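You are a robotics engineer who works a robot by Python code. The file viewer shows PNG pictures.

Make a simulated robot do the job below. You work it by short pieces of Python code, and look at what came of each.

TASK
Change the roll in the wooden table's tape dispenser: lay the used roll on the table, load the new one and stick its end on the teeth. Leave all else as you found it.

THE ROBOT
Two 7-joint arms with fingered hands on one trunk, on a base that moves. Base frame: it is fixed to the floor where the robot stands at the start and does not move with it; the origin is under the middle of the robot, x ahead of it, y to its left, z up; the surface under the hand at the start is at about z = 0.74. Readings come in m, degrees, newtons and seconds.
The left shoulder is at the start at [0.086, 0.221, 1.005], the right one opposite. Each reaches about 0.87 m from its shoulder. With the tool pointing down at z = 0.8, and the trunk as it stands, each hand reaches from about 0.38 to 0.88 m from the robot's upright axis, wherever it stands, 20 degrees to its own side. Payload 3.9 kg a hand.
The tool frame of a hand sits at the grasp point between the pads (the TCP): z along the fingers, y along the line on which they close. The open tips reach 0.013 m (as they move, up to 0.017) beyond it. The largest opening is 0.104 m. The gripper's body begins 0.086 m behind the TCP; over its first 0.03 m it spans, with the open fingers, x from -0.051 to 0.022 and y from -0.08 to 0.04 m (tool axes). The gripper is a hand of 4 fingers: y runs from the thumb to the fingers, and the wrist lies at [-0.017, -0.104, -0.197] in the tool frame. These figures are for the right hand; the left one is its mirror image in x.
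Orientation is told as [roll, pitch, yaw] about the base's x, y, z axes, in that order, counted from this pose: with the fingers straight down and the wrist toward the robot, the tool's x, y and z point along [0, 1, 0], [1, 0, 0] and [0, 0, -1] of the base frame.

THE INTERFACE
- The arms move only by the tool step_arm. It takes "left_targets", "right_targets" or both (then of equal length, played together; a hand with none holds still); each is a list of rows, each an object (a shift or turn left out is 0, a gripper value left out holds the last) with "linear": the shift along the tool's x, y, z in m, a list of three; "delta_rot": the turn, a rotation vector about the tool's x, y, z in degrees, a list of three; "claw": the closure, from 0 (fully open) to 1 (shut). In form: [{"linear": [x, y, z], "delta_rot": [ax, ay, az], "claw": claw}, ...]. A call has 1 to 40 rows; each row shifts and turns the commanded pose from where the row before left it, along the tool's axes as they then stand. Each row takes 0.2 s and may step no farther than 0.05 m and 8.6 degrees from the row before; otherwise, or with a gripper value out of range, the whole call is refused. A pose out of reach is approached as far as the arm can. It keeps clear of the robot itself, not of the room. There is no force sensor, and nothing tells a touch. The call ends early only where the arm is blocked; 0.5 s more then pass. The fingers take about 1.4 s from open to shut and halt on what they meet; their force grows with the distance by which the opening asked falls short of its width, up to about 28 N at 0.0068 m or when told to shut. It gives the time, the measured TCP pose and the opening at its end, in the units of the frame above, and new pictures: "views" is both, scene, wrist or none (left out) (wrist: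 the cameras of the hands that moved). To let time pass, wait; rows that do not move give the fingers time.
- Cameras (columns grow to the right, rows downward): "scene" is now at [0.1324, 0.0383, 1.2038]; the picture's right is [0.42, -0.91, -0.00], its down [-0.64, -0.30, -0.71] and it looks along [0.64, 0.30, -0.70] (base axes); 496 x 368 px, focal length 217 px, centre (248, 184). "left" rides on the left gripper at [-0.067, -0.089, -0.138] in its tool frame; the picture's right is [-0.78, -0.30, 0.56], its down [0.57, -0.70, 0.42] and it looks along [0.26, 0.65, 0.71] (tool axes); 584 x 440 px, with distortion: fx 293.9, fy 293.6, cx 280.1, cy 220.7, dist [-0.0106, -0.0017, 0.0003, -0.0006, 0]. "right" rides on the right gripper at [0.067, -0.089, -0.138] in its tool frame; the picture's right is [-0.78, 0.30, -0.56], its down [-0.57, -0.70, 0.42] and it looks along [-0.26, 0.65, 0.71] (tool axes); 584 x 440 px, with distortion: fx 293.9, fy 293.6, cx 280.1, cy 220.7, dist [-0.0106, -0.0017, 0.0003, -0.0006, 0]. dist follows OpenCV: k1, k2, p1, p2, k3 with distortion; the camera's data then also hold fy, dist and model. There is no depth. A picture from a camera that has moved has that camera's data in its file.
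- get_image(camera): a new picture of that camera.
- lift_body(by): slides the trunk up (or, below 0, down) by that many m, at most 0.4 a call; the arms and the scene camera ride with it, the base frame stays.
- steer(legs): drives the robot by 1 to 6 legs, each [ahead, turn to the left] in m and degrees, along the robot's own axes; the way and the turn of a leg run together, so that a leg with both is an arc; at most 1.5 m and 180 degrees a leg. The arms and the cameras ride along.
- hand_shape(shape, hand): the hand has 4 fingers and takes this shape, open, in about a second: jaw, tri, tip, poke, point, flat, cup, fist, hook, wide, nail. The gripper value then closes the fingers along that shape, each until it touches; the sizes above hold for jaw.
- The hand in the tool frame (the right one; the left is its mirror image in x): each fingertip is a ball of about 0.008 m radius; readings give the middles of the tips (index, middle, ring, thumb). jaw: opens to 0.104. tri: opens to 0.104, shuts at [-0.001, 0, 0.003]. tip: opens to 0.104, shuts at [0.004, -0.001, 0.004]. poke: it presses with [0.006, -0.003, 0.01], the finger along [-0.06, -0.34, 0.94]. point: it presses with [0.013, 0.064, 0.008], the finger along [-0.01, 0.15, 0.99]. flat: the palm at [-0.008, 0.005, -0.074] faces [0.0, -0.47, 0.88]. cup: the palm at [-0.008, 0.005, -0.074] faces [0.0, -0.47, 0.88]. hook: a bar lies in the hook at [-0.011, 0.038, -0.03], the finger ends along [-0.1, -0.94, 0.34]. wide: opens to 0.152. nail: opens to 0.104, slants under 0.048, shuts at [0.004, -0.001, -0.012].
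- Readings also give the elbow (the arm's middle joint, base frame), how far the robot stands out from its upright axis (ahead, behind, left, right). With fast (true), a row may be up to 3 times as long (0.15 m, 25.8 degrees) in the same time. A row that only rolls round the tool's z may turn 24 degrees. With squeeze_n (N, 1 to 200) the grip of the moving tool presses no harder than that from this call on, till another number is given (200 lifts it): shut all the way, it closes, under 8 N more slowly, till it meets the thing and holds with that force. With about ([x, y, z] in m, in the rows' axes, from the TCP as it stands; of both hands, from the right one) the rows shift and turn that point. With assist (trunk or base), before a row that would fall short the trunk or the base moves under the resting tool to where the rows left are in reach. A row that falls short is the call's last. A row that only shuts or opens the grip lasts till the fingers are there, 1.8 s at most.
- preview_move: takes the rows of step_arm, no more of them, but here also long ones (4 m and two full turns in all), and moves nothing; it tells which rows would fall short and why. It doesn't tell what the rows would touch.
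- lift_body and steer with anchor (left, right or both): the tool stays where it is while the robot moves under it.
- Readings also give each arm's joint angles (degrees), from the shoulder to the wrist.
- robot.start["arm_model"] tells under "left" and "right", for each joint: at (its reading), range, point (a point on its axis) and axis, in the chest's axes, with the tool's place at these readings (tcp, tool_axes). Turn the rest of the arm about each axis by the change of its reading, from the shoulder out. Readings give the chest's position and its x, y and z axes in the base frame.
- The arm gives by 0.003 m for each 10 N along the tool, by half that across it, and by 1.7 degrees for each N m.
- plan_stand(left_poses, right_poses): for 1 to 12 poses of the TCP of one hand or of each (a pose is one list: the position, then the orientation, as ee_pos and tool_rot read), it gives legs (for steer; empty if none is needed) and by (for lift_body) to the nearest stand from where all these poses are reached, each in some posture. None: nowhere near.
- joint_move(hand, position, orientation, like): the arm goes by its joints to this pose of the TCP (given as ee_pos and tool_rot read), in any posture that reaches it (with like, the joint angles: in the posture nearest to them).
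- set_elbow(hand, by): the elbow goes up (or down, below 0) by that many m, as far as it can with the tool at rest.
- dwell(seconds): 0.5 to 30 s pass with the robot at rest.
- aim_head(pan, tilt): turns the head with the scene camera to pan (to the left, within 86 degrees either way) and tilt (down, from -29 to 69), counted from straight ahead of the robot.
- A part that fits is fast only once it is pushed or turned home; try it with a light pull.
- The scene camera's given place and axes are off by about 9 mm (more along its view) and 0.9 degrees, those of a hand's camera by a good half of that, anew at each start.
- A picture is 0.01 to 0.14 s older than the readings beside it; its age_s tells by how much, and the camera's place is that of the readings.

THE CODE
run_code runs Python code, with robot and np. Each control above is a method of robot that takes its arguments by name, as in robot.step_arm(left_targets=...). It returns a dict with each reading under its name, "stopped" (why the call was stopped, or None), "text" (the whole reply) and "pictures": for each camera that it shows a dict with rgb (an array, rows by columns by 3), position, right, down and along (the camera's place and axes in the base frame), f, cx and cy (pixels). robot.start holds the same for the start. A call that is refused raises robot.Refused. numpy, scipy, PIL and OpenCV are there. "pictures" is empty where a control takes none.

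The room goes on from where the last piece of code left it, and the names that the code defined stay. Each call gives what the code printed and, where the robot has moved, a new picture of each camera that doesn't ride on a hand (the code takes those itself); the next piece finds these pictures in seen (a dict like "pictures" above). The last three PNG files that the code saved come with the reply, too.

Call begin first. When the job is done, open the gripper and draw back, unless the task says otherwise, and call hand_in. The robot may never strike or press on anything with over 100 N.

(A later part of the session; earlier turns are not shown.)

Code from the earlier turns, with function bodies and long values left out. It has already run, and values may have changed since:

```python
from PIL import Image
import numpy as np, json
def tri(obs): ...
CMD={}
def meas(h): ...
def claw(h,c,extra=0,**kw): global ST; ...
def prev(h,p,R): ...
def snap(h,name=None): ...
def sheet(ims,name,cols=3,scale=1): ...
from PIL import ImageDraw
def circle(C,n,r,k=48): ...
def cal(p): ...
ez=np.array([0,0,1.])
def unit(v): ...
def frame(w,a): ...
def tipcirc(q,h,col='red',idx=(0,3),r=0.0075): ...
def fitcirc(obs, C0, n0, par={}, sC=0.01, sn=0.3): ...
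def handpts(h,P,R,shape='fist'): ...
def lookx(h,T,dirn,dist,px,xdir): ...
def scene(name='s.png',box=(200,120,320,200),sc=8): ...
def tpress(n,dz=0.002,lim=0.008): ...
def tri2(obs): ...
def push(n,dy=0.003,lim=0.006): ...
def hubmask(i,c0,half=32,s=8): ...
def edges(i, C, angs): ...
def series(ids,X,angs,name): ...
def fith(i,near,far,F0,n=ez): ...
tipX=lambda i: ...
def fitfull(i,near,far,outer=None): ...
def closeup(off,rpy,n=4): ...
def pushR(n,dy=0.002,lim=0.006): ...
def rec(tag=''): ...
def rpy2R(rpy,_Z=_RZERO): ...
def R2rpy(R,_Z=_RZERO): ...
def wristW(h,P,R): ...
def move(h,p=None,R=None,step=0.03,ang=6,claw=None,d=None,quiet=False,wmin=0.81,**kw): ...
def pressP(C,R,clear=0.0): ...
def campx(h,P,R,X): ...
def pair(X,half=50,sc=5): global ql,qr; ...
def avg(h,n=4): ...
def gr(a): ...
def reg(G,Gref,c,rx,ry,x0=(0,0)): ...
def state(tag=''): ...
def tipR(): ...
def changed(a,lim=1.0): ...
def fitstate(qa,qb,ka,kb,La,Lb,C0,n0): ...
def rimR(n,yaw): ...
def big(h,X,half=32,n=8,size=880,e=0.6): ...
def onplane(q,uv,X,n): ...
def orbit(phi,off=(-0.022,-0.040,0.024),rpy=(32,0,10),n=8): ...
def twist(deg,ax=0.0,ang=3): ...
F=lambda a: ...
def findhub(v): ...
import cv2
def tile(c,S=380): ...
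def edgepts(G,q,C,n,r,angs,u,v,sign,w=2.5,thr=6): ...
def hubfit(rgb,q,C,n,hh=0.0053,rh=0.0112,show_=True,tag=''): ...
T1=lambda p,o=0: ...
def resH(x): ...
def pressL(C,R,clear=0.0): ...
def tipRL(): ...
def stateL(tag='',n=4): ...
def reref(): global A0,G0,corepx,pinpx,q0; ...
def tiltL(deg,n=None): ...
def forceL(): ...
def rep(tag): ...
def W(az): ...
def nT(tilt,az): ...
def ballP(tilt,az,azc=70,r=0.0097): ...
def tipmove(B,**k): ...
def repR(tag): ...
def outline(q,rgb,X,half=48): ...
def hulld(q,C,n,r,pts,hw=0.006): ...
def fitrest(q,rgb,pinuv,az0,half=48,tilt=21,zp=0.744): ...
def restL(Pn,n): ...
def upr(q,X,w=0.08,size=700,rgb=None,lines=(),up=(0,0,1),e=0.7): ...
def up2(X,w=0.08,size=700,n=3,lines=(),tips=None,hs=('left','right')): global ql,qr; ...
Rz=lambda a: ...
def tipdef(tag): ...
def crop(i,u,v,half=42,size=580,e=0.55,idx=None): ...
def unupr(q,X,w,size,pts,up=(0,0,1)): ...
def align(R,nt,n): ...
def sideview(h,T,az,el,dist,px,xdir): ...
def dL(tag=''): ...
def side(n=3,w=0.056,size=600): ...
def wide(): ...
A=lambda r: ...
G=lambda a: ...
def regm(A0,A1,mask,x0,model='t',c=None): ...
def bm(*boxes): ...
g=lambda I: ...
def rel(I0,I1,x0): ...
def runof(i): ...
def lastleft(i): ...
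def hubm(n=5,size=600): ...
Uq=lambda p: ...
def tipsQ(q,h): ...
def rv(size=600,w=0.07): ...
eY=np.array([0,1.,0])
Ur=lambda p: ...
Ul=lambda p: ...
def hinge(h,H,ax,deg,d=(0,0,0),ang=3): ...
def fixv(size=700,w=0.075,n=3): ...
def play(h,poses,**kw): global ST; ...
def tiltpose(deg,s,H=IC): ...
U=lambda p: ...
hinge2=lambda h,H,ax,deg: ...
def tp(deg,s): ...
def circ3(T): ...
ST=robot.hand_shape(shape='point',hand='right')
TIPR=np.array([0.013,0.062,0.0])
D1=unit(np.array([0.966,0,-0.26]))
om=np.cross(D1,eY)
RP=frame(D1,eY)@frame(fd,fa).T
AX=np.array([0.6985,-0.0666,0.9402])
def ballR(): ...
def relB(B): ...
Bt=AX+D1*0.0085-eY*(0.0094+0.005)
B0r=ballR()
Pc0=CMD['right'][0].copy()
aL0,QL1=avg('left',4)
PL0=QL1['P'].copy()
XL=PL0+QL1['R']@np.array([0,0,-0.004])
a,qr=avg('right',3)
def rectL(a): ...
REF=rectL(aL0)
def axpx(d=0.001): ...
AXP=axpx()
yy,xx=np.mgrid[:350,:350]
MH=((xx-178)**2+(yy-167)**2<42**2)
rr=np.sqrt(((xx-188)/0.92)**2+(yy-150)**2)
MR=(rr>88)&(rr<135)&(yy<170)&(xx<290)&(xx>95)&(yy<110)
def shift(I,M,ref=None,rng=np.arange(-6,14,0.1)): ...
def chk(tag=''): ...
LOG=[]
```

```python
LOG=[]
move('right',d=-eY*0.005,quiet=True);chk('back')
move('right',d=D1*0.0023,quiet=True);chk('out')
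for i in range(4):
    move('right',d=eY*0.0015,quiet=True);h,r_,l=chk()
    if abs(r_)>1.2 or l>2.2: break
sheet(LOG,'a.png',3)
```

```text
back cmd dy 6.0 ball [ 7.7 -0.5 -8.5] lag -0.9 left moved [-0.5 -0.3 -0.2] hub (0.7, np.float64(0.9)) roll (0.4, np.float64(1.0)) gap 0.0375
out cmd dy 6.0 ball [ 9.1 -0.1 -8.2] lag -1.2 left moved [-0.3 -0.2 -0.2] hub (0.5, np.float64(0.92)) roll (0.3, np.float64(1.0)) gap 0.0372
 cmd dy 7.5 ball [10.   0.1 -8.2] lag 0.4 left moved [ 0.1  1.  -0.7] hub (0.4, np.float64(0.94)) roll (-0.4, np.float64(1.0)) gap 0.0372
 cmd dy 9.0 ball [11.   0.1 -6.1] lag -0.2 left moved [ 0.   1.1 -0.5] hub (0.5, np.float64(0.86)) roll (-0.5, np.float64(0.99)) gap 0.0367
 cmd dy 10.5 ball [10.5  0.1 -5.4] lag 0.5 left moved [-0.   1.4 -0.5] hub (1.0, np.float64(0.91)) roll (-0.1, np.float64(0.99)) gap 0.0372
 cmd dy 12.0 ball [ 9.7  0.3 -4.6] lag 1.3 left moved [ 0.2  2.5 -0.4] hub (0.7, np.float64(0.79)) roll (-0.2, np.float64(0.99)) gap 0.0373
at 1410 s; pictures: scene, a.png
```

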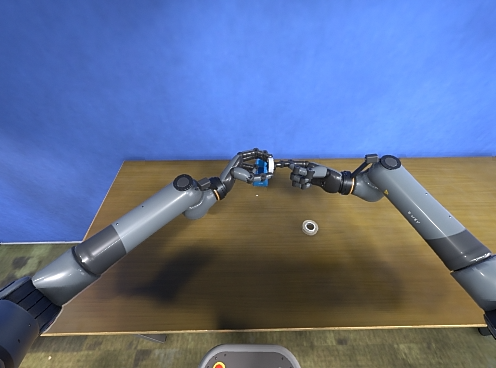

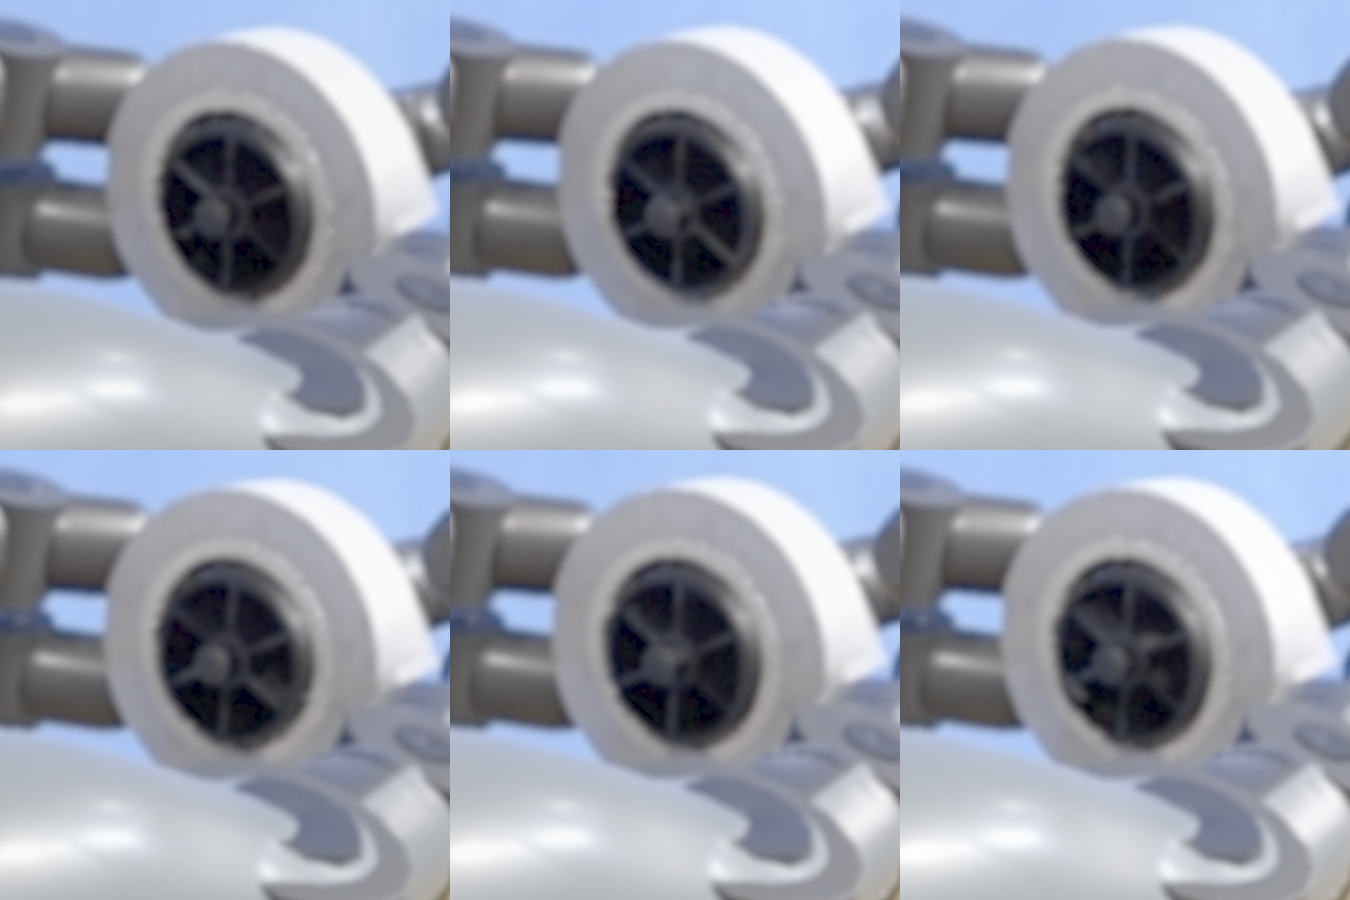

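```python
LOG=[]
move('right',d=-eY*0.008,quiet=True);chk('back')
move('right',d=-eY*0.03,quiet=True)
ST=robot.hand_shape(shape='fist',hand='right')
for dirn,dist in (((0.15,1,-0.1),0.16),((0.5,1,-0.5),0.16),((0.0,1,-0.6),0.16)):
    P,R=lookx('right',AX,np.array(dirn),dist,(110,190),RP[:,0])
    pts=handpts('right',P,R);print(P,np.round(R2rpy(R)),np.round(np.linalg.norm(pts-AX,axis=1).min(),3),np.round(pts[:,1].max(),3),prev('right',P,R)['text'][:80])
```

```text
back cmd dy 4.0 ball [  9.4  -0.9 -11.5] lag 0.1 left moved [-0.1 -0.3  0.2] hub (0.9, np.float64(0.91)) roll (0.4, np.float64(1.0)) gap 0.0373
every row is in reach
right fingertips at the last pose, as now bent (base frame): [[0.692, -0.144, 0.868], [0.683, -0.15, 0.852], [0.677, -0.16, 0.836], [0.714, -0.096, 0.87]]
[ 0.6736 -0.0984  0.8523] [82. 22. 20.] 0.082 -0.087 every row is in reach
right fingertips at the last pose, as now bent (base frame
every row is in reach
right fingertips at the last pose, as now bent (base frame): [[0.662, -0.155, 0.896], [0.649, -0.163, 0.883], [0.638, -0.174, 0.871], [0.696, -0.118, 0.882]]
[ 0.6545 -0.1131  0.8677] [63. 29. -6.] 0.082 -0.105 every row is in reach
right fingertips at the last pose, as now bent (base frame
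every row is in reach
right fingertips at the last pose, as now bent (base frame): [[0.701, -0.167, 0.907], [0.692, -0.181, 0.897], [0.686, -0.197, 0.887], [0.715, -0.121, 0.887]]
[ 0.6746 -0.1355  0.8766] [56. 33. 15.] 0.082 -0.114 every row is in reach
right fingertips at the last pose, as now bent (base frame
at 1413 s; pictures: scene
```

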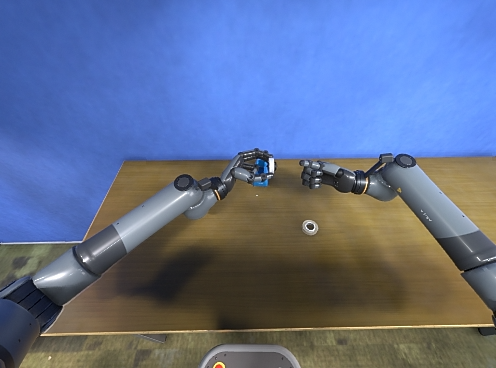

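```python
VW=[]
for dirn,dist in (((0.0,1,-0.05),0.135),((0.0,1,-0.6),0.12)):
    P,R=lookx('right',AX,np.array(dirn),dist,(95,180),RP[:,0])
    pts=handpts('right',P,R);print(np.round(P,3),np.round(R2rpy(R)),pts[:,1].max(),pts[:,2].max(),wristW('right',P,R))
    move('right',P-eY*0.03,R,step=0.025,ang=7,quiet=True);move('right',P,R,step=0.015)
    a,q=avg('right',6);VW.append((a,q))
sheet([upr(q,AX,0.055,800,a,e=0.45) for a,q in VW],'a.png',2)
```

```text
[ 0.677 -0.077  0.844] [82. 22. 29.] -0.05785306365761225 0.9067579105804823 [ 0.6917 -0.2947  0.8926]
right pos [ 0.6766 -0.0757  0.8409] rpy [82.  21.8 29.4] gap 0.0 err mm [-0.1  1.4 -3.1] deg 0.31 q [29.8, 42.4, -31.8, 80.8, 120.3, -63.1, 21.8] elbow [0.362, -0.3929, 0.9761] chest z 1.1511 
[ 0.673 -0.108  0.853] [53. 35. 15.] -0.0859530716505963 0.9655796704951439 [ 0.6893 -0.2772  0.9982]
right pos [ 0.6745 -0.1083  0.8535] rpy [53.2 34.7 14.6] gap 0.0 err mm [ 1.8 -0.5  0.1] deg 0.18 q [39.1, 56.9, -43.7, 97.5, 100.8, -61.9, 49.2] elbow [0.3786, -0.4316, 1.0426] chest z 1.1508
at 1417 s; pictures: scene, a.png
```

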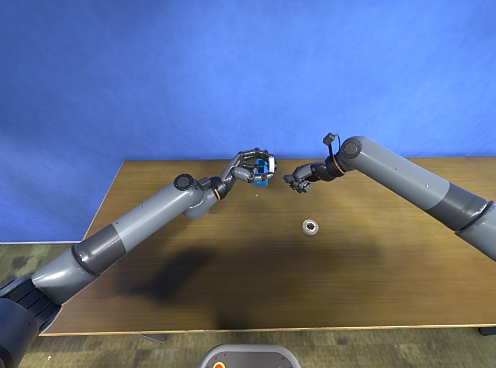

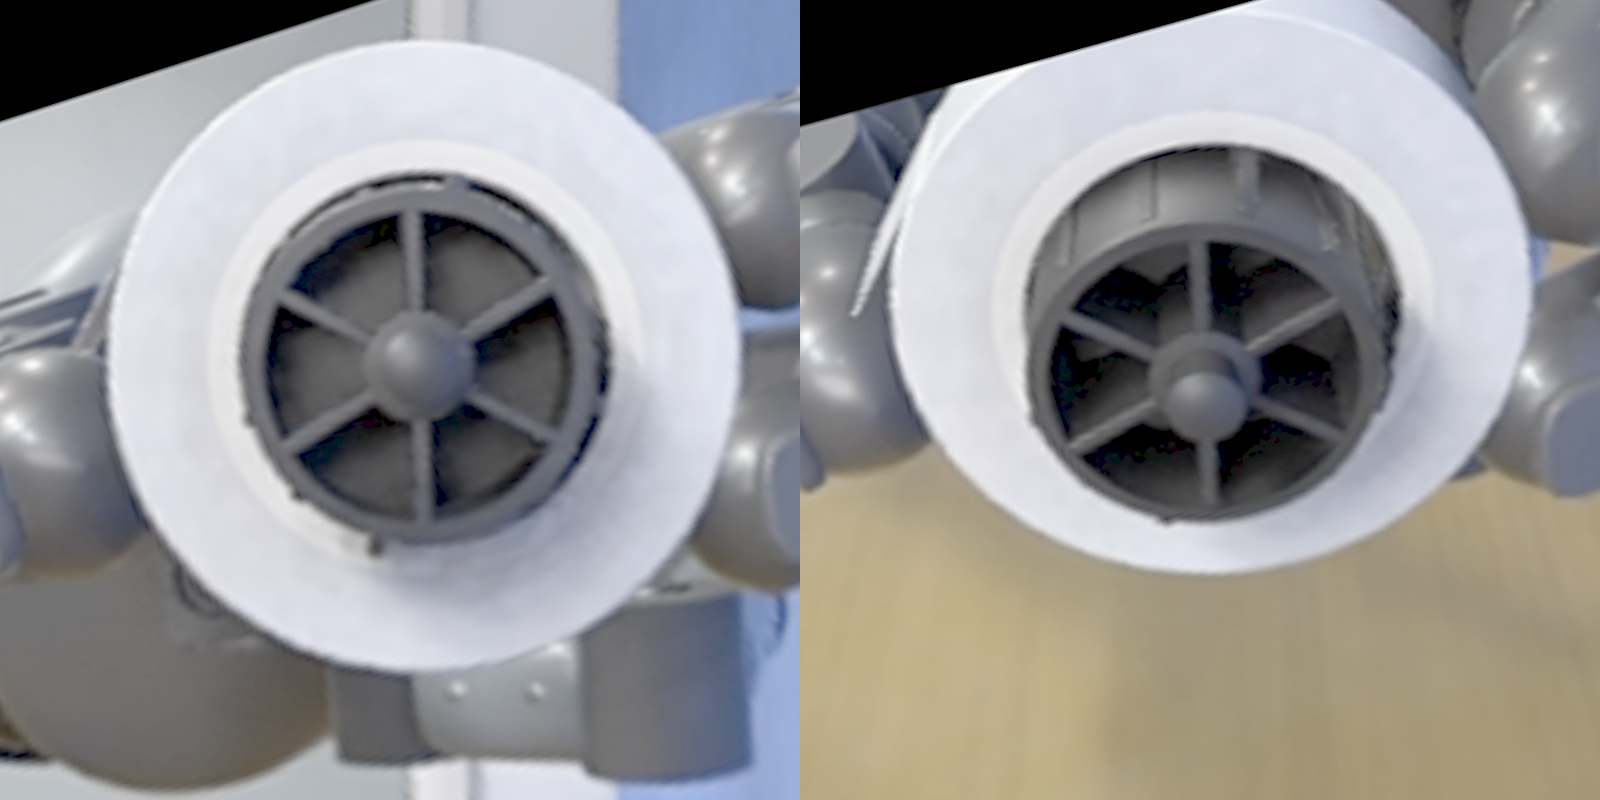

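```python
a,q=VW[0]
im=upr(q,AX,0.055,800,a,e=0.4)
pol=cv2.warpPolar(im,(260,1440),(420,364),260,cv2.WARP_POLAR_LINEAR|cv2.INTER_CUBIC)
pol=np.ascontiguousarray(pol[::-1,130:240].transpose(1,0,2)[::-1])
pol=cv2.resize(pol,(1440,330),interpolation=cv2.INTER_CUBIC)
P_=Image.fromarray(pol);dr=ImageDraw.Draw(P_)
for t in range(0,360,30): dr.line([(t*4,0),(t*4,15)],fill='red');dr.text((t*4+3,15),str(t),fill='red')
P_.save('a.png')
a,q=VW[1]
Image.fromarray(upr(q,AX+np.array([0,0.003,0.003]),0.034,1000,a,e=0.4)).save('b.png')
```

```text
at 1417 s; pictures: a.png, b.png
```

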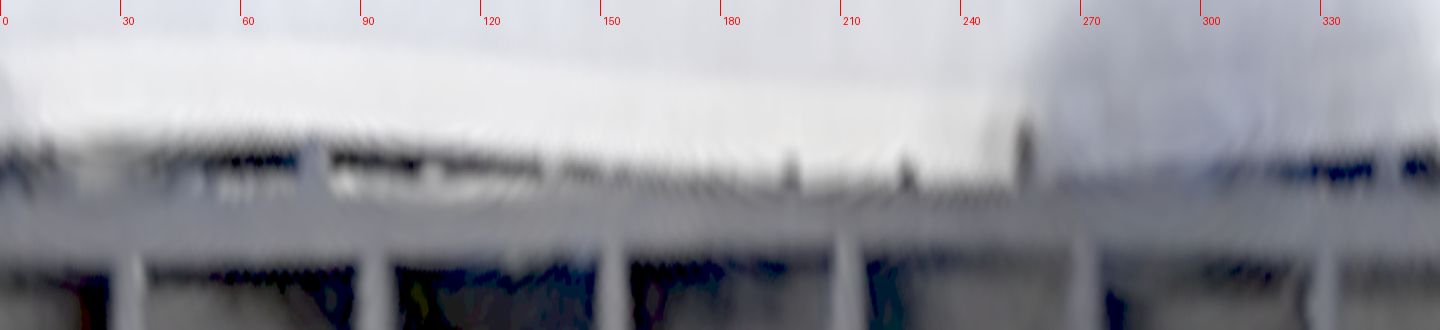

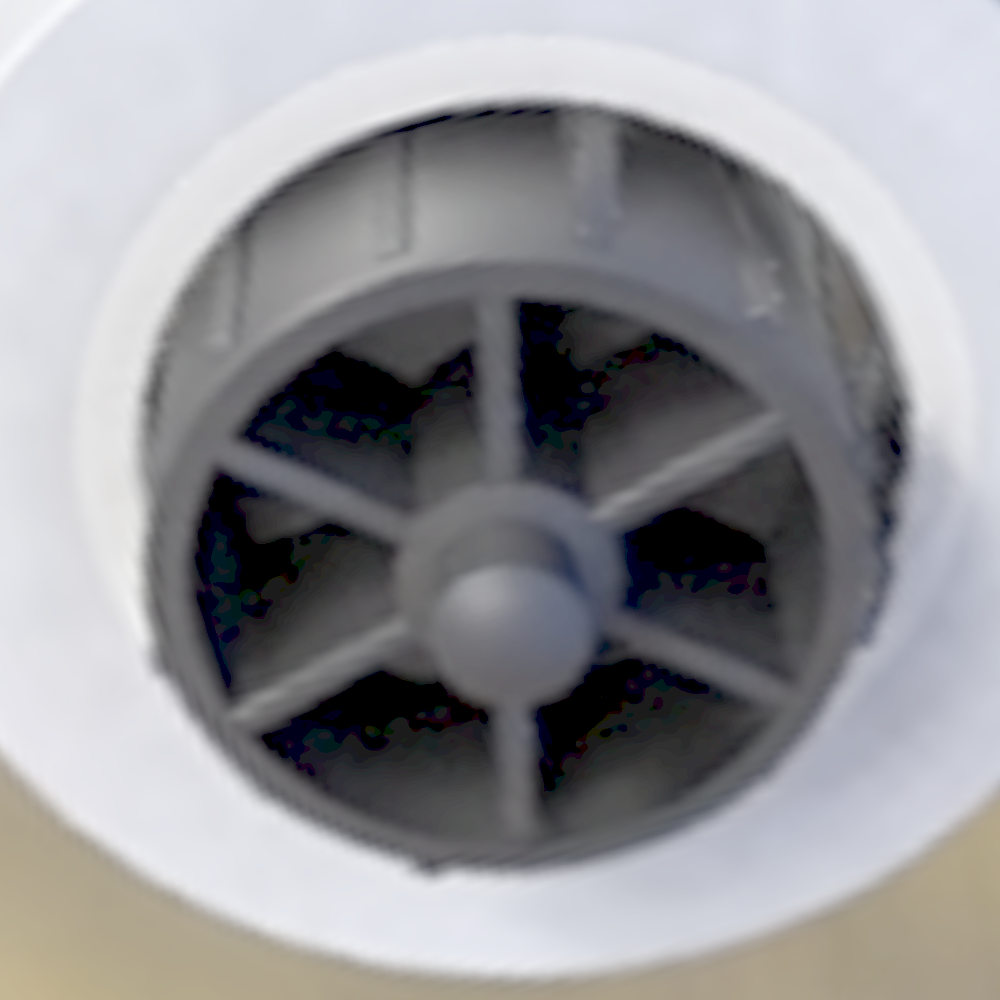

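```python
AX2=np.array([0.6997,-0.0666,0.9425])
cand={}
for nm,dirn,dist,xd in (('L',(0.9,1,-0.3),0.115,ez),('R',(-0.7,1,-0.15),0.12,ez),('R2',(-0.7,1,-0.15),0.12,unit(np.array([0.6,0.3,1]))),('R3',(-0.6,1,-0.4),0.12,unit(np.array([0.6,0.3,1])))):
    P,R=lookx('right',AX2,np.array(dirn),dist,(105,195),xd)
    pts=handpts('right',P,R);cand[nm]=(P,R)
    print(nm,np.round(P,3),np.round(R2rpy(R)),'ymax',round(pts[:,1].max(),3),'z',round(pts[:,2].min(),3),round(pts[:,2].max(),3),np.round(wristW('right',P,R),3),prev('right',P,R)['text'][:200])
```

```text
every row is in reach
right fingertips at the last pose, as now bent (base frame): [[0.684, -0.11, 0.873], [0.684, -0.125, 0.859], [0.674, -0.135, 0.844], [0.737, -0.106, 0.872]]
L [ 0.703 -0.073  0.848] [ 68.  11. -16.] ymax -0.059 z 0.797 0.932 [ 0.563 -0.229  0.926] every row is in reach
right fingertips at the last pose, as now bent (base frame): [[0.684, -0.11, 0.873], [0.684, -0.125, 0.859], [0.674, -0.135, 0.844], [0.737, -0.106, 0.872]]
right hand would fall short: row 7 (row 7: the arm is stretched; short by 0.007 m and 6.0 degrees; the last pose is in reach with the trunk moved by -0.05 m; with assist the robot looks for a place from which the rows are in reach)
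right fingertips at the last pose, as now bent (base frame): [[0.737, -0.09, 0.87], [0.752, -0.093, 0.855], [0.758, -0.103, 0.839], [0.745, -0.038, 0.872]]
R [ 0.704 -0.061  0.848] [73.  9. 62.] ymax -0.021 z 0.797 0.921 [ 0.828 -0.238  0.906] right hand would fall short: row 7 (row 7: the arm is stretched; short by 0.007 m and 6.0 degrees; the last pose is in reach with the trunk moved by -0.05 m; with assist the robot looks for a place fr
every row is in reach
right fingertips at the last pose, as now bent (base frame): [[0.7, -0.116, 0.874], [0.706, -0.125, 0.855], [0.704, -0.14, 0.842], [0.708, -0.067, 0.854]]
R2 [ 0.66 -0.09  0.86] [90. 39. 64.] ymax -0.049 z 0.794 0.916 [ 0.798 -0.258  0.912] every row is in reach
right fingertips at the last pose, as now bent (base frame): [[0.7, -0.116, 0.874], [0.706, -0.125, 0.855], [0.704, -0.14, 0.842], [0.708, -0.067, 0.854]]
every row is in reach
right fingertips at the last pose, as now bent (base frame): [[0.701, -0.128, 0.884], [0.708, -0.141, 0.869], [0.706, -0.158, 0.859], [0.715, -0.084, 0.857]]
R3 [ 0.665 -0.103  0.863] [76. 45. 51.] ymax -0.065 z 0.8 0.941 [ 0.784 -0.266  0.958] every row is in reach
right fingertips at the last pose, as now bent (base frame): [[0.701, -0.128, 0.884], [0.708, -0.141, 0.869], [0.706, -0.158, 0.859], [0.715, -0.084, 0.857]]
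at 1417 s; pictures: scene
```

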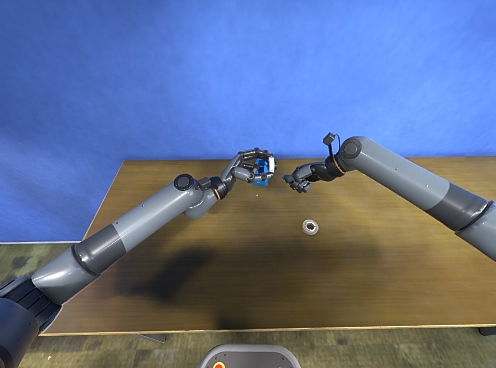

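```python
for nm in ('R3','L'):
    P,R=cand[nm]
    move('right',d=-eY*0.02,quiet=True)
    move('right',P-eY*0.02,R,step=0.025,ang=7,quiet=True);move('right',P,R,step=0.015)
    a,q=avg('right',6);VW.append((a,q))
sheet([upr(q,AX2+eY*0.003,0.04,900,a,e=0.4) for a,q in VW[2:]],'a.png',2)
```

```text
right pos [ 0.6662 -0.1024  0.862 ] rpy [76.1 45.5 50.8] gap 0.0 err mm [ 1.4  0.5 -0.7] deg 0.21 q [52.6, 37.2, -43.9, 59.6, 115.8, -94.9, 28.5] elbow [0.4494, -0.3448, 1.035] chest z 1.1508 
right pos [ 0.7065 -0.0714  0.8473] rpy [ 67.5  11.3 -16.3] gap 0.0 err mm [ 3.   1.7 -0.3] deg 0.3 q [7.3, 41.2, -34.7, 112.6, 28.4, -27.0, 95.7] elbow [0.2592, -0.4008, 0.9274] chest z 1.1523
at 1425 s; pictures: scene, a.png
```

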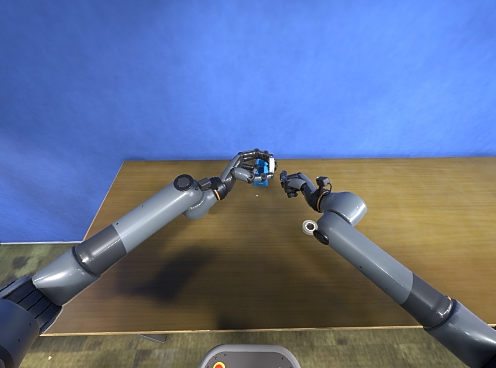

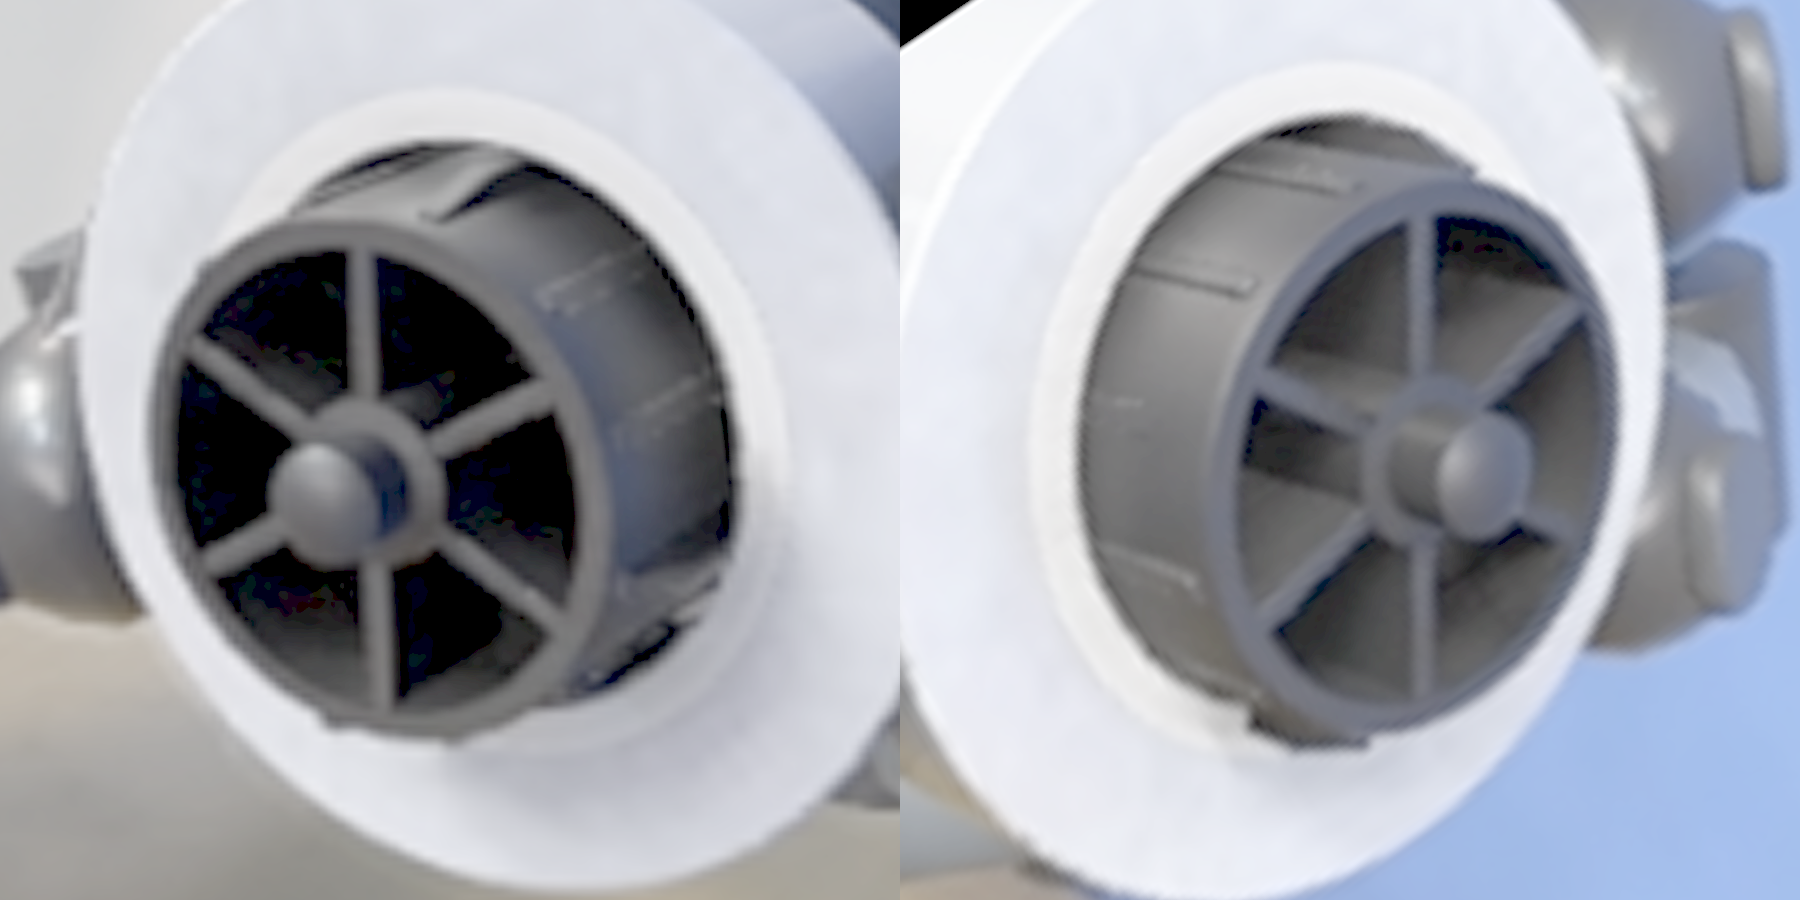

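```python
X3=AX2+eY*0.003
U=[unupr(VW[0][1],AX,0.055,800,[(418,367)]),unupr(VW[1][1],AX,0.055,800,[(403,383)]),unupr(VW[2][1],X3,0.04,900,[(372,481)]),unupr(VW[3][1],X3,0.04,900,[(525,462)])]
Xh,res=tri([(VW[i][1],*U[i][0]) for i in range(4)]);print(Xh,res)
core=[unupr(VW[0][1],AX,0.055,800,[(300,218),(360,183),(425,174),(500,190),(560,240),(595,290),(609,355),(598,425),(560,485)]),
unupr(VW[1][1],AX,0.055,800,[(228,300),(262,215),(330,165),(410,147),(490,162),(560,215),(598,290)]),
unupr(VW[2][1],X3,0.04,900,[(330,180),(450,140),(570,175),(670,275),(725,400),(738,500),(700,615),(600,690)]),
unupr(VW[3][1],X3,0.04,900,[(180,440),(200,340),(270,220),(350,145),(440,115),(520,130),(200,560),(260,660)])]
outer=[unupr(VW[0][1],AX,0.055,800,[(425,40),(570,75),(690,185),(740,350),(700,510),(590,625),(430,670),(270,630),(150,510),(108,360),(150,200),(270,80)]),
unupr(VW[1][1],AX,0.055,800,[(92,280),(130,410),(250,530),(420,574),(590,525),(700,410),(733,280),(690,140)])]
obs=[(VW[i][1],core[i],0,'ri') for i in range(4)]+[(VW[i][1],outer[i],0,'r') for i in range(2)]
Cf,nf,par=fitcirc(obs,Xh+eY*0.007,-eY,{'r':0.0223,'ri':0.0128})
d=Xh-Cf;print('protrusion',d@nf,'offset',(d-nf*(d@nf))*1000)
```

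```text
[ 0.6992 -0.0691  0.9428] [0.0006, 0.0005, 0.0002, 0.0002]
C [ 0.7    -0.0614  0.9431] n [-0.0335 -0.9993 -0.0171] {'r': 0.0225, 'ri': 0.0131} rms px 1.29 sd mm [0.1 0.2 0.1] deg [0.7 0.8]
protrusion 0.007650256988889353 offset [-0.5011  0.0209 -0.2391]
at 1425 s; pictures: none, as the robot has not moved
```

```python
move('right',d=[0,-0.05,0.03],quiet=True)
move('right',[0.695,-0.15,0.935],[90,45,0],step=0.025,ang=7)
ST=robot.hand_shape(shape='nail',hand='right');print(ST['right_fingertips'])
for c in (0.6,0.68,0.74,0.8): claw('right',c)
claw('right',0.62)
for p in (55,65,77): print(p,prev('right',[0.699,-0.062,0.943],rpy2R([90,p,0]))['text'][:60])
for p in (-45,-55): print(p,prev('left',CMD['left'][0],rpy2R([-90,p,0]))['text'][:60])
```

```text
right pos [ 0.696  -0.1487  0.9347] rpy [89.8 45.1  0. ] gap 0.0 err mm [ 1.   1.3 -0.3] deg 0.22 q [18.3, 68.4, -26.7, 111.7, 112.4, -36.5, 78.8] elbow [0.2914, -0.4814, 1.0512] chest z 1.1501 
[[0.0115, 0.0535, 0.0051], [-0.0112, -0.004, -0.0466], [-0.0299, -0.0084, -0.0555], [0.0009, -0.0559, 0.0029]]
right gap 0.0418 tips [[0.0097, 0.0281, -0.012], [-0.011, -0.0028, -0.0458], [-0.0297, -0.007, -0.0546], [0.0007, -0.0298, -0.0128]] None
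right gap 0.0323 tips [[0.0086, 0.023, -0.0113], [-0.011, -0.0028, -0.0458], [-0.0297, -0.007, -0.0546], [0.0014, -0.0258, -0.0128]] None
right gap 0.0269 tips [[0.0094, 0.02, -0.0119], [-0.011, -0.0028, -0.0458], [-0.0297, -0.007, -0.0546], [0.001, -0.023, -0.0131]] None
right gap 0.0208 tips [[0.0079, 0.0172, -0.013], [-0.011, -0.0028, -0.0458], [-0.0297, -0.007, -0.0546], [0.0007, -0.0185, -0.0135]] None
right gap 0.0386 tips [[0.0095, 0.0269, -0.0107], [-0.0112, -0.004, -0.0458], [-0.0297, -0.007, -0.0546], [0.0005, -0.028, -0.0134]] None
every row is in reach
right fingertips at the last pose, as now bent (base frame): [[0.723, -0.073, 0.926], [0.688, -0.108, 0.939], [0.671, -0.116, 0.931], [0.684, -0.075, 0.966]]
55 every row is in reach
right fingertips at the last pose, as 
every row is in reach
right fingertips at the last pose, as now bent (base frame): [[0.72, -0.073, 0.922], [0.688, -0.108, 0.941], [0.67, -0.116, 0.936], [0.689, -0.075, 0.968]]
65 every row is in reach
right fingertips at the last pose, as 
every row is in reach
right fingertips at the last pose, as now bent (base frame): [[0.715, -0.073, 0.918], [0.688, -0.108, 0.944], [0.669, -0.116, 0.942], [0.694, -0.075, 0.97]]
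77 every row is in reach
right fingertips at the last pose, as 
every row is in reach
left fingertips at the last pose, as now bent (base frame): [[0.711, -0.054, 0.965], [0.723, -0.054, 0.949], [0.715, 0.014, 0.915], [0.678, -0.053, 0.919]]
-45 every row is in reach
left fingertips at the last pose, as n
every row is in reach
left fingertips at the last pose, as now bent (base frame): [[0.706, -0.054, 0.967], [0.721, -0.054, 0.953], [0.719, 0.014, 0.919], [0.682, -0.053, 0.916]]
-55 every row is in reach
left fingertips at the last pose, as n
at 1434 s; pictures: scene
```

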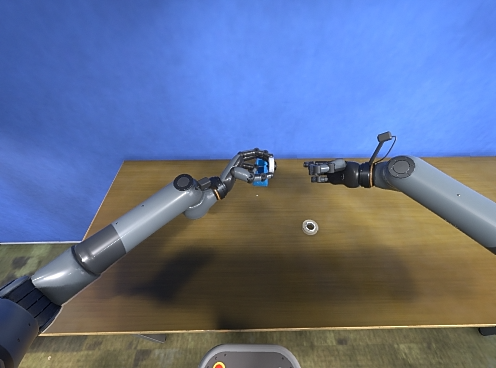

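```python
claw('right',1.0,squeeze_n=5)
P,R=meas('right');X=P+R@np.array([0.004,0,-0.010])
ims=up2(X,0.06,600,4)
claw('right',0.78)
ims+=up2(X,0.06,600,4)
sheet(ims,'a.png',2)
```

```text
right gap 0.0 tips [[0.0079, 0.0038, -0.0115], [-0.0112, -0.004, -0.0458], [-0.0297, -0.007, -0.0546], [-0.0001, -0.0071, -0.0118]] None
right gap 0.022 tips [[0.009, 0.018, -0.0116], [-0.0112, -0.004, -0.0458], [-0.0297, -0.007, -0.0546], [0.0014, -0.0199, -0.0126]] None
at 1438 s; pictures: scene, a.png
```

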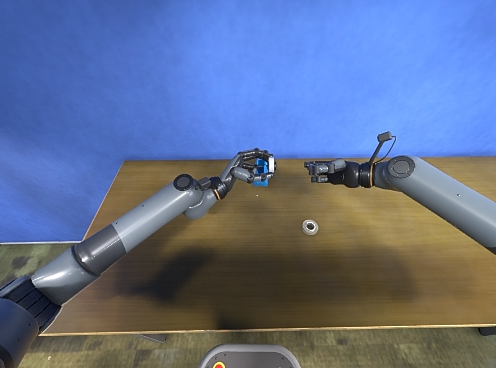

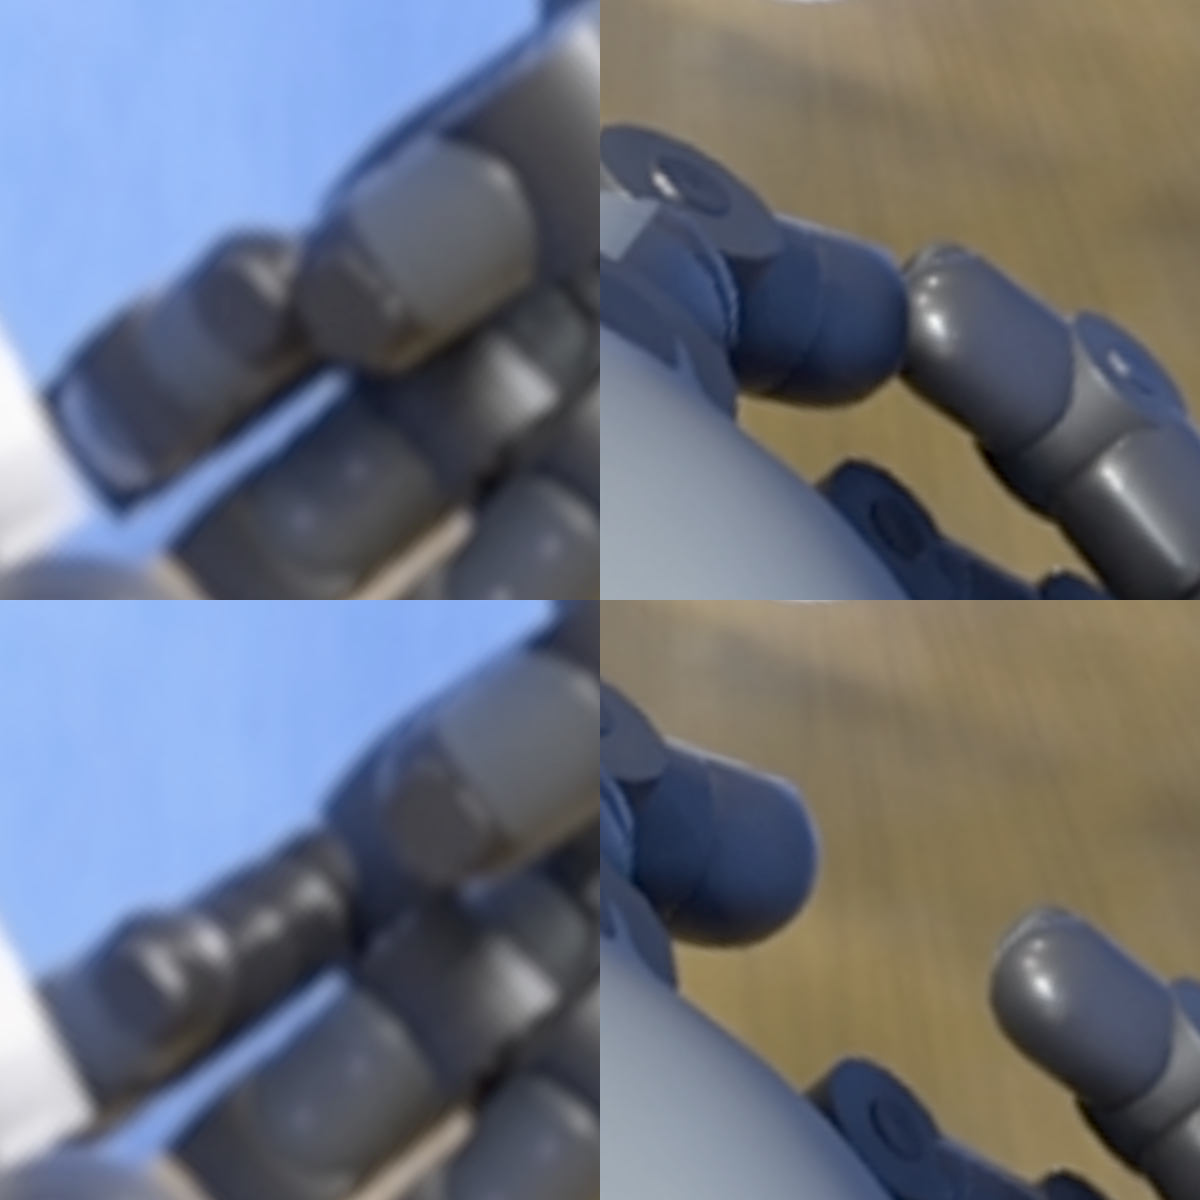

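```python
ST=robot.hand_shape(shape='point',hand='right')
fa=np.array([0,np.sin(np.radians(17)),np.cos(np.radians(17))]);fd=np.array([0,fa[2],-fa[1]])
RP=frame(D1,eY)@frame(fd,fa).T
AX=np.array([0.6992,-0.068,0.9428])
def A2(t): return np.array([np.cos(np.radians(t)),0,np.sin(np.radians(t))])
def relB(B): d=B-AX;return 'r %.1f az %.0f y %.1f'%(np.hypot(d[0],d[2])*1000,np.degrees(np.arctan2(d[2],d[0]))%360,d[1]*1000)
Bt=AX+A2(265)*0.0112-eY*0.03
move('right',Bt-RP@TIPR,RP,step=0.02,ang=6)
Bt=AX+A2(265)*0.0112-eY*0.0125
move('right',Bt-RP@TIPR,RP,step=0.008)
B0r=ballR();print(relB(B0r));Pc0=CMD['right'][0].copy();print('ball err',(B0r-Bt)*1000)
aL0,QL2=avg('left',5);REF=rectL(aL0);PL0=QL2['P'].copy()
a,qr=avg('right',3)
sheet([upr(QL1,XL,0.06,700,aL0,e=0.5),upr(qr,AX,0.06,700,a,tipcirc(qr,'right','yellow',(0,))+[(circle(AX,eY,0.0114),'red')])],'a.png',2)
```

```text
right pos [ 0.6373 -0.1145  0.9346] rpy [94.1 14.1 17.3] gap 0.0961 err mm [-0.3  1.6  0.1] deg 0.51 q [5.8, 48.2, -11.8, 107.8, 124.5, -49.4, 29.8] elbow [0.2558, -0.4334, 0.9545] chest z 1.1501 
right pos [ 0.6378 -0.0968  0.9334] rpy [94.2 14.4 17.3] gap 0.0961 err mm [ 0.2  1.8 -1.1] deg 0.35 q [6.8, 47.5, -14.0, 109.0, 122.6, -47.1, 31.3] elbow [0.2596, -0.4318, 0.9539] chest z 1.1501 
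r 12.1 az 268 y -11.4
ball err [ 0.6429  1.0844 -0.8903]
at 1442 s; pictures: scene, a.png
```

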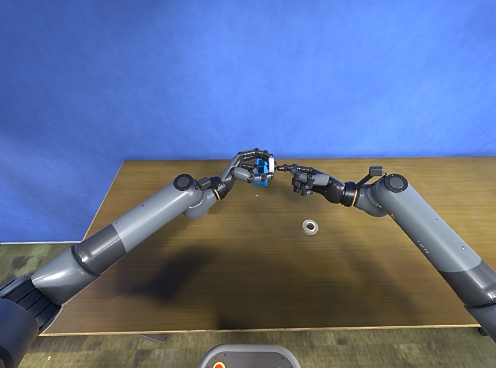

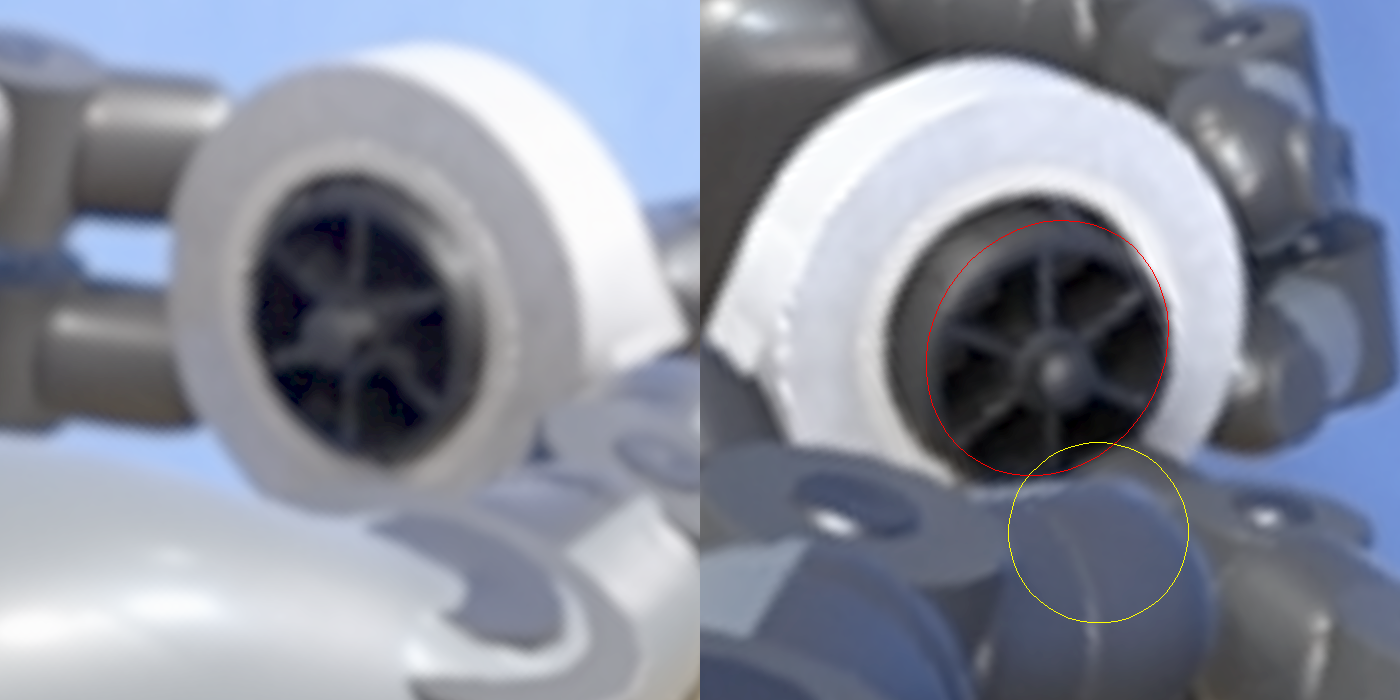

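```python
def chk(tag=''):
    a,q=avg('left',3);I=rectL(a);LOG.append(upr(QL1,XL,0.06,450,a,e=0.5))
    ar,qq=avg('right',2);LOGR.append(upr(qq,AX+eY*0.007,0.06,450,ar,e=0.5))
    B=qq['P']+qq['R']@np.array(ST['right_fingertips'][0]);dc=CMD['right'][0]-Pc0
    h_,r_=shift(I,MH),shift(I,MR)
    print(tag,'cmd dy %.1f'%(dc[1]*1000),'ball',relB(B),'lag %.1f'%((dc[1]-(B-B0r)[1])*1000),'left moved',np.round((q['P']-PL0)*1000,1),'hub %.1f (%.2f)'%h_,'roll %.1f (%.2f)'%r_,'gap',ST['left_finger_gap'])
    return h_[0],r_[0],(q['P']-PL0)[1]*1000
LOG=[];LOGR=[]
move('right',d=eY*0.0025,quiet=True);chk()
for i in range(5):
    move('right',d=eY*0.0015,quiet=True);h,r_,l=chk()
    if abs(r_)>1.3 or l>2.2: break
sheet(LOG[-4:]+LOGR[-4:],'a.png',min(4,len(LOG)))
```

```text
cmd dy 2.5 ball r 12.6 az 268 y -9.3 lag 0.4 left moved [-0.  0.  0.] hub -0.2 (0.92) roll -0.2 (1.00) gap 0.0366
 cmd dy 4.0 ball r 11.6 az 269 y -7.5 lag 0.1 left moved [-0.1  0.1  0.1] hub -0.5 (0.91) roll -0.8 (1.00) gap 0.0366
 cmd dy 5.5 ball r 12.1 az 267 y -6.6 lag 0.7 left moved [0.  0.3 0.1] hub -0.2 (0.92) roll -0.9 (1.00) gap 0.0366
 cmd dy 7.0 ball r 11.6 az 265 y -6.3 lag 1.9 left moved [ 0.3  0.4 -0.2] hub -0.2 (0.88) roll -1.2 (0.99) gap 0.0366
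 cmd dy 8.5 ball r 12.6 az 267 y -4.3 lag 1.4 left moved [-0.5  2.5  1. ] hub -0.5 (0.74) roll -2.4 (0.97) gap 0.0368
at 1444 s; pictures: scene, a.png
```

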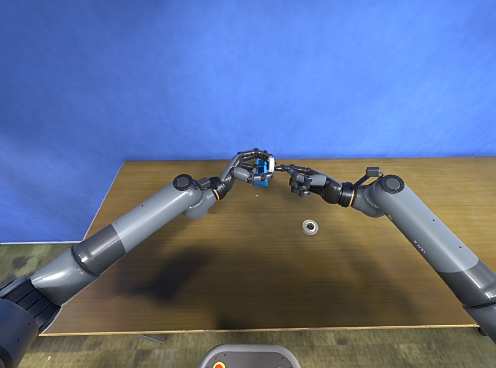

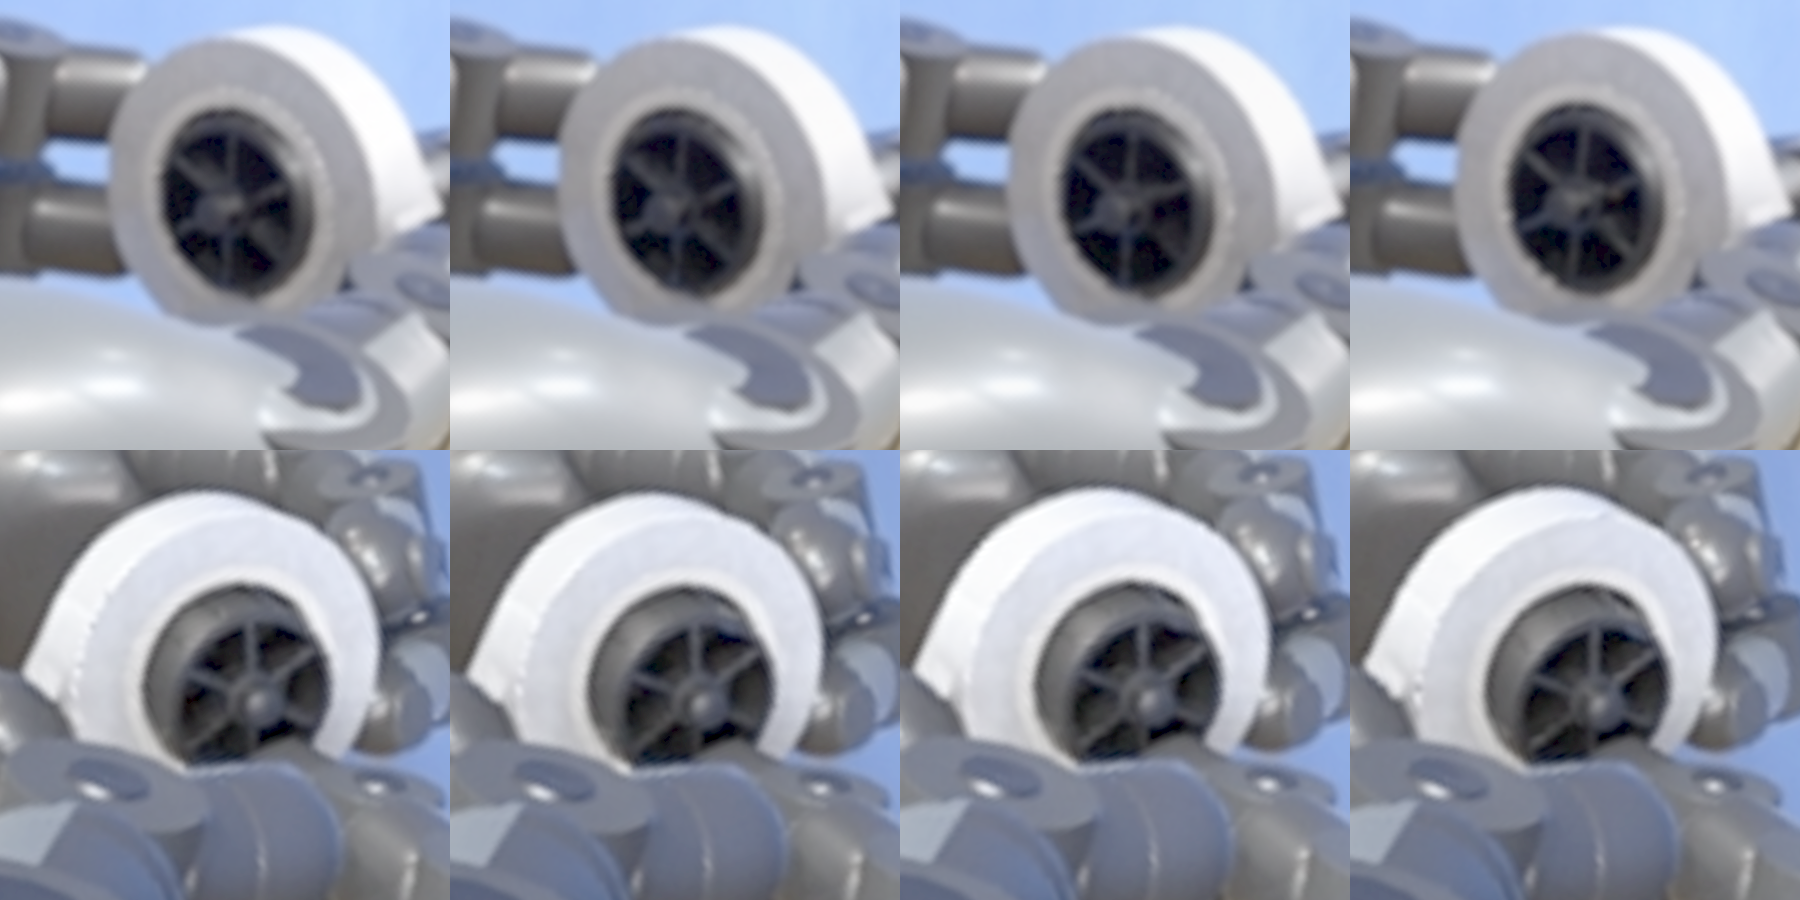

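```python
LOG=[];LOGR=[]
move('right',d=-eY*0.008,quiet=True);chk('back')
move('right',d=-eY*0.008,quiet=True);chk('back')
sheet(LOG[-1:]+LOGR[-1:],'a.png',2,1.5)
```

```text
back cmd dy 0.5 ball r 11.5 az 258 y -11.5 lag 0.6 left moved [-0.5 -1.3 -0.6] hub -0.3 (0.89) roll -1.0 (0.99) gap 0.0365
back cmd dy -7.5 ball r 12.4 az 271 y -19.8 lag 0.9 left moved [-0.4 -1.1 -0.6] hub -0.3 (0.89) roll -1.0 (0.99) gap 0.0365
at 1446 s; pictures: scene, a.png
```

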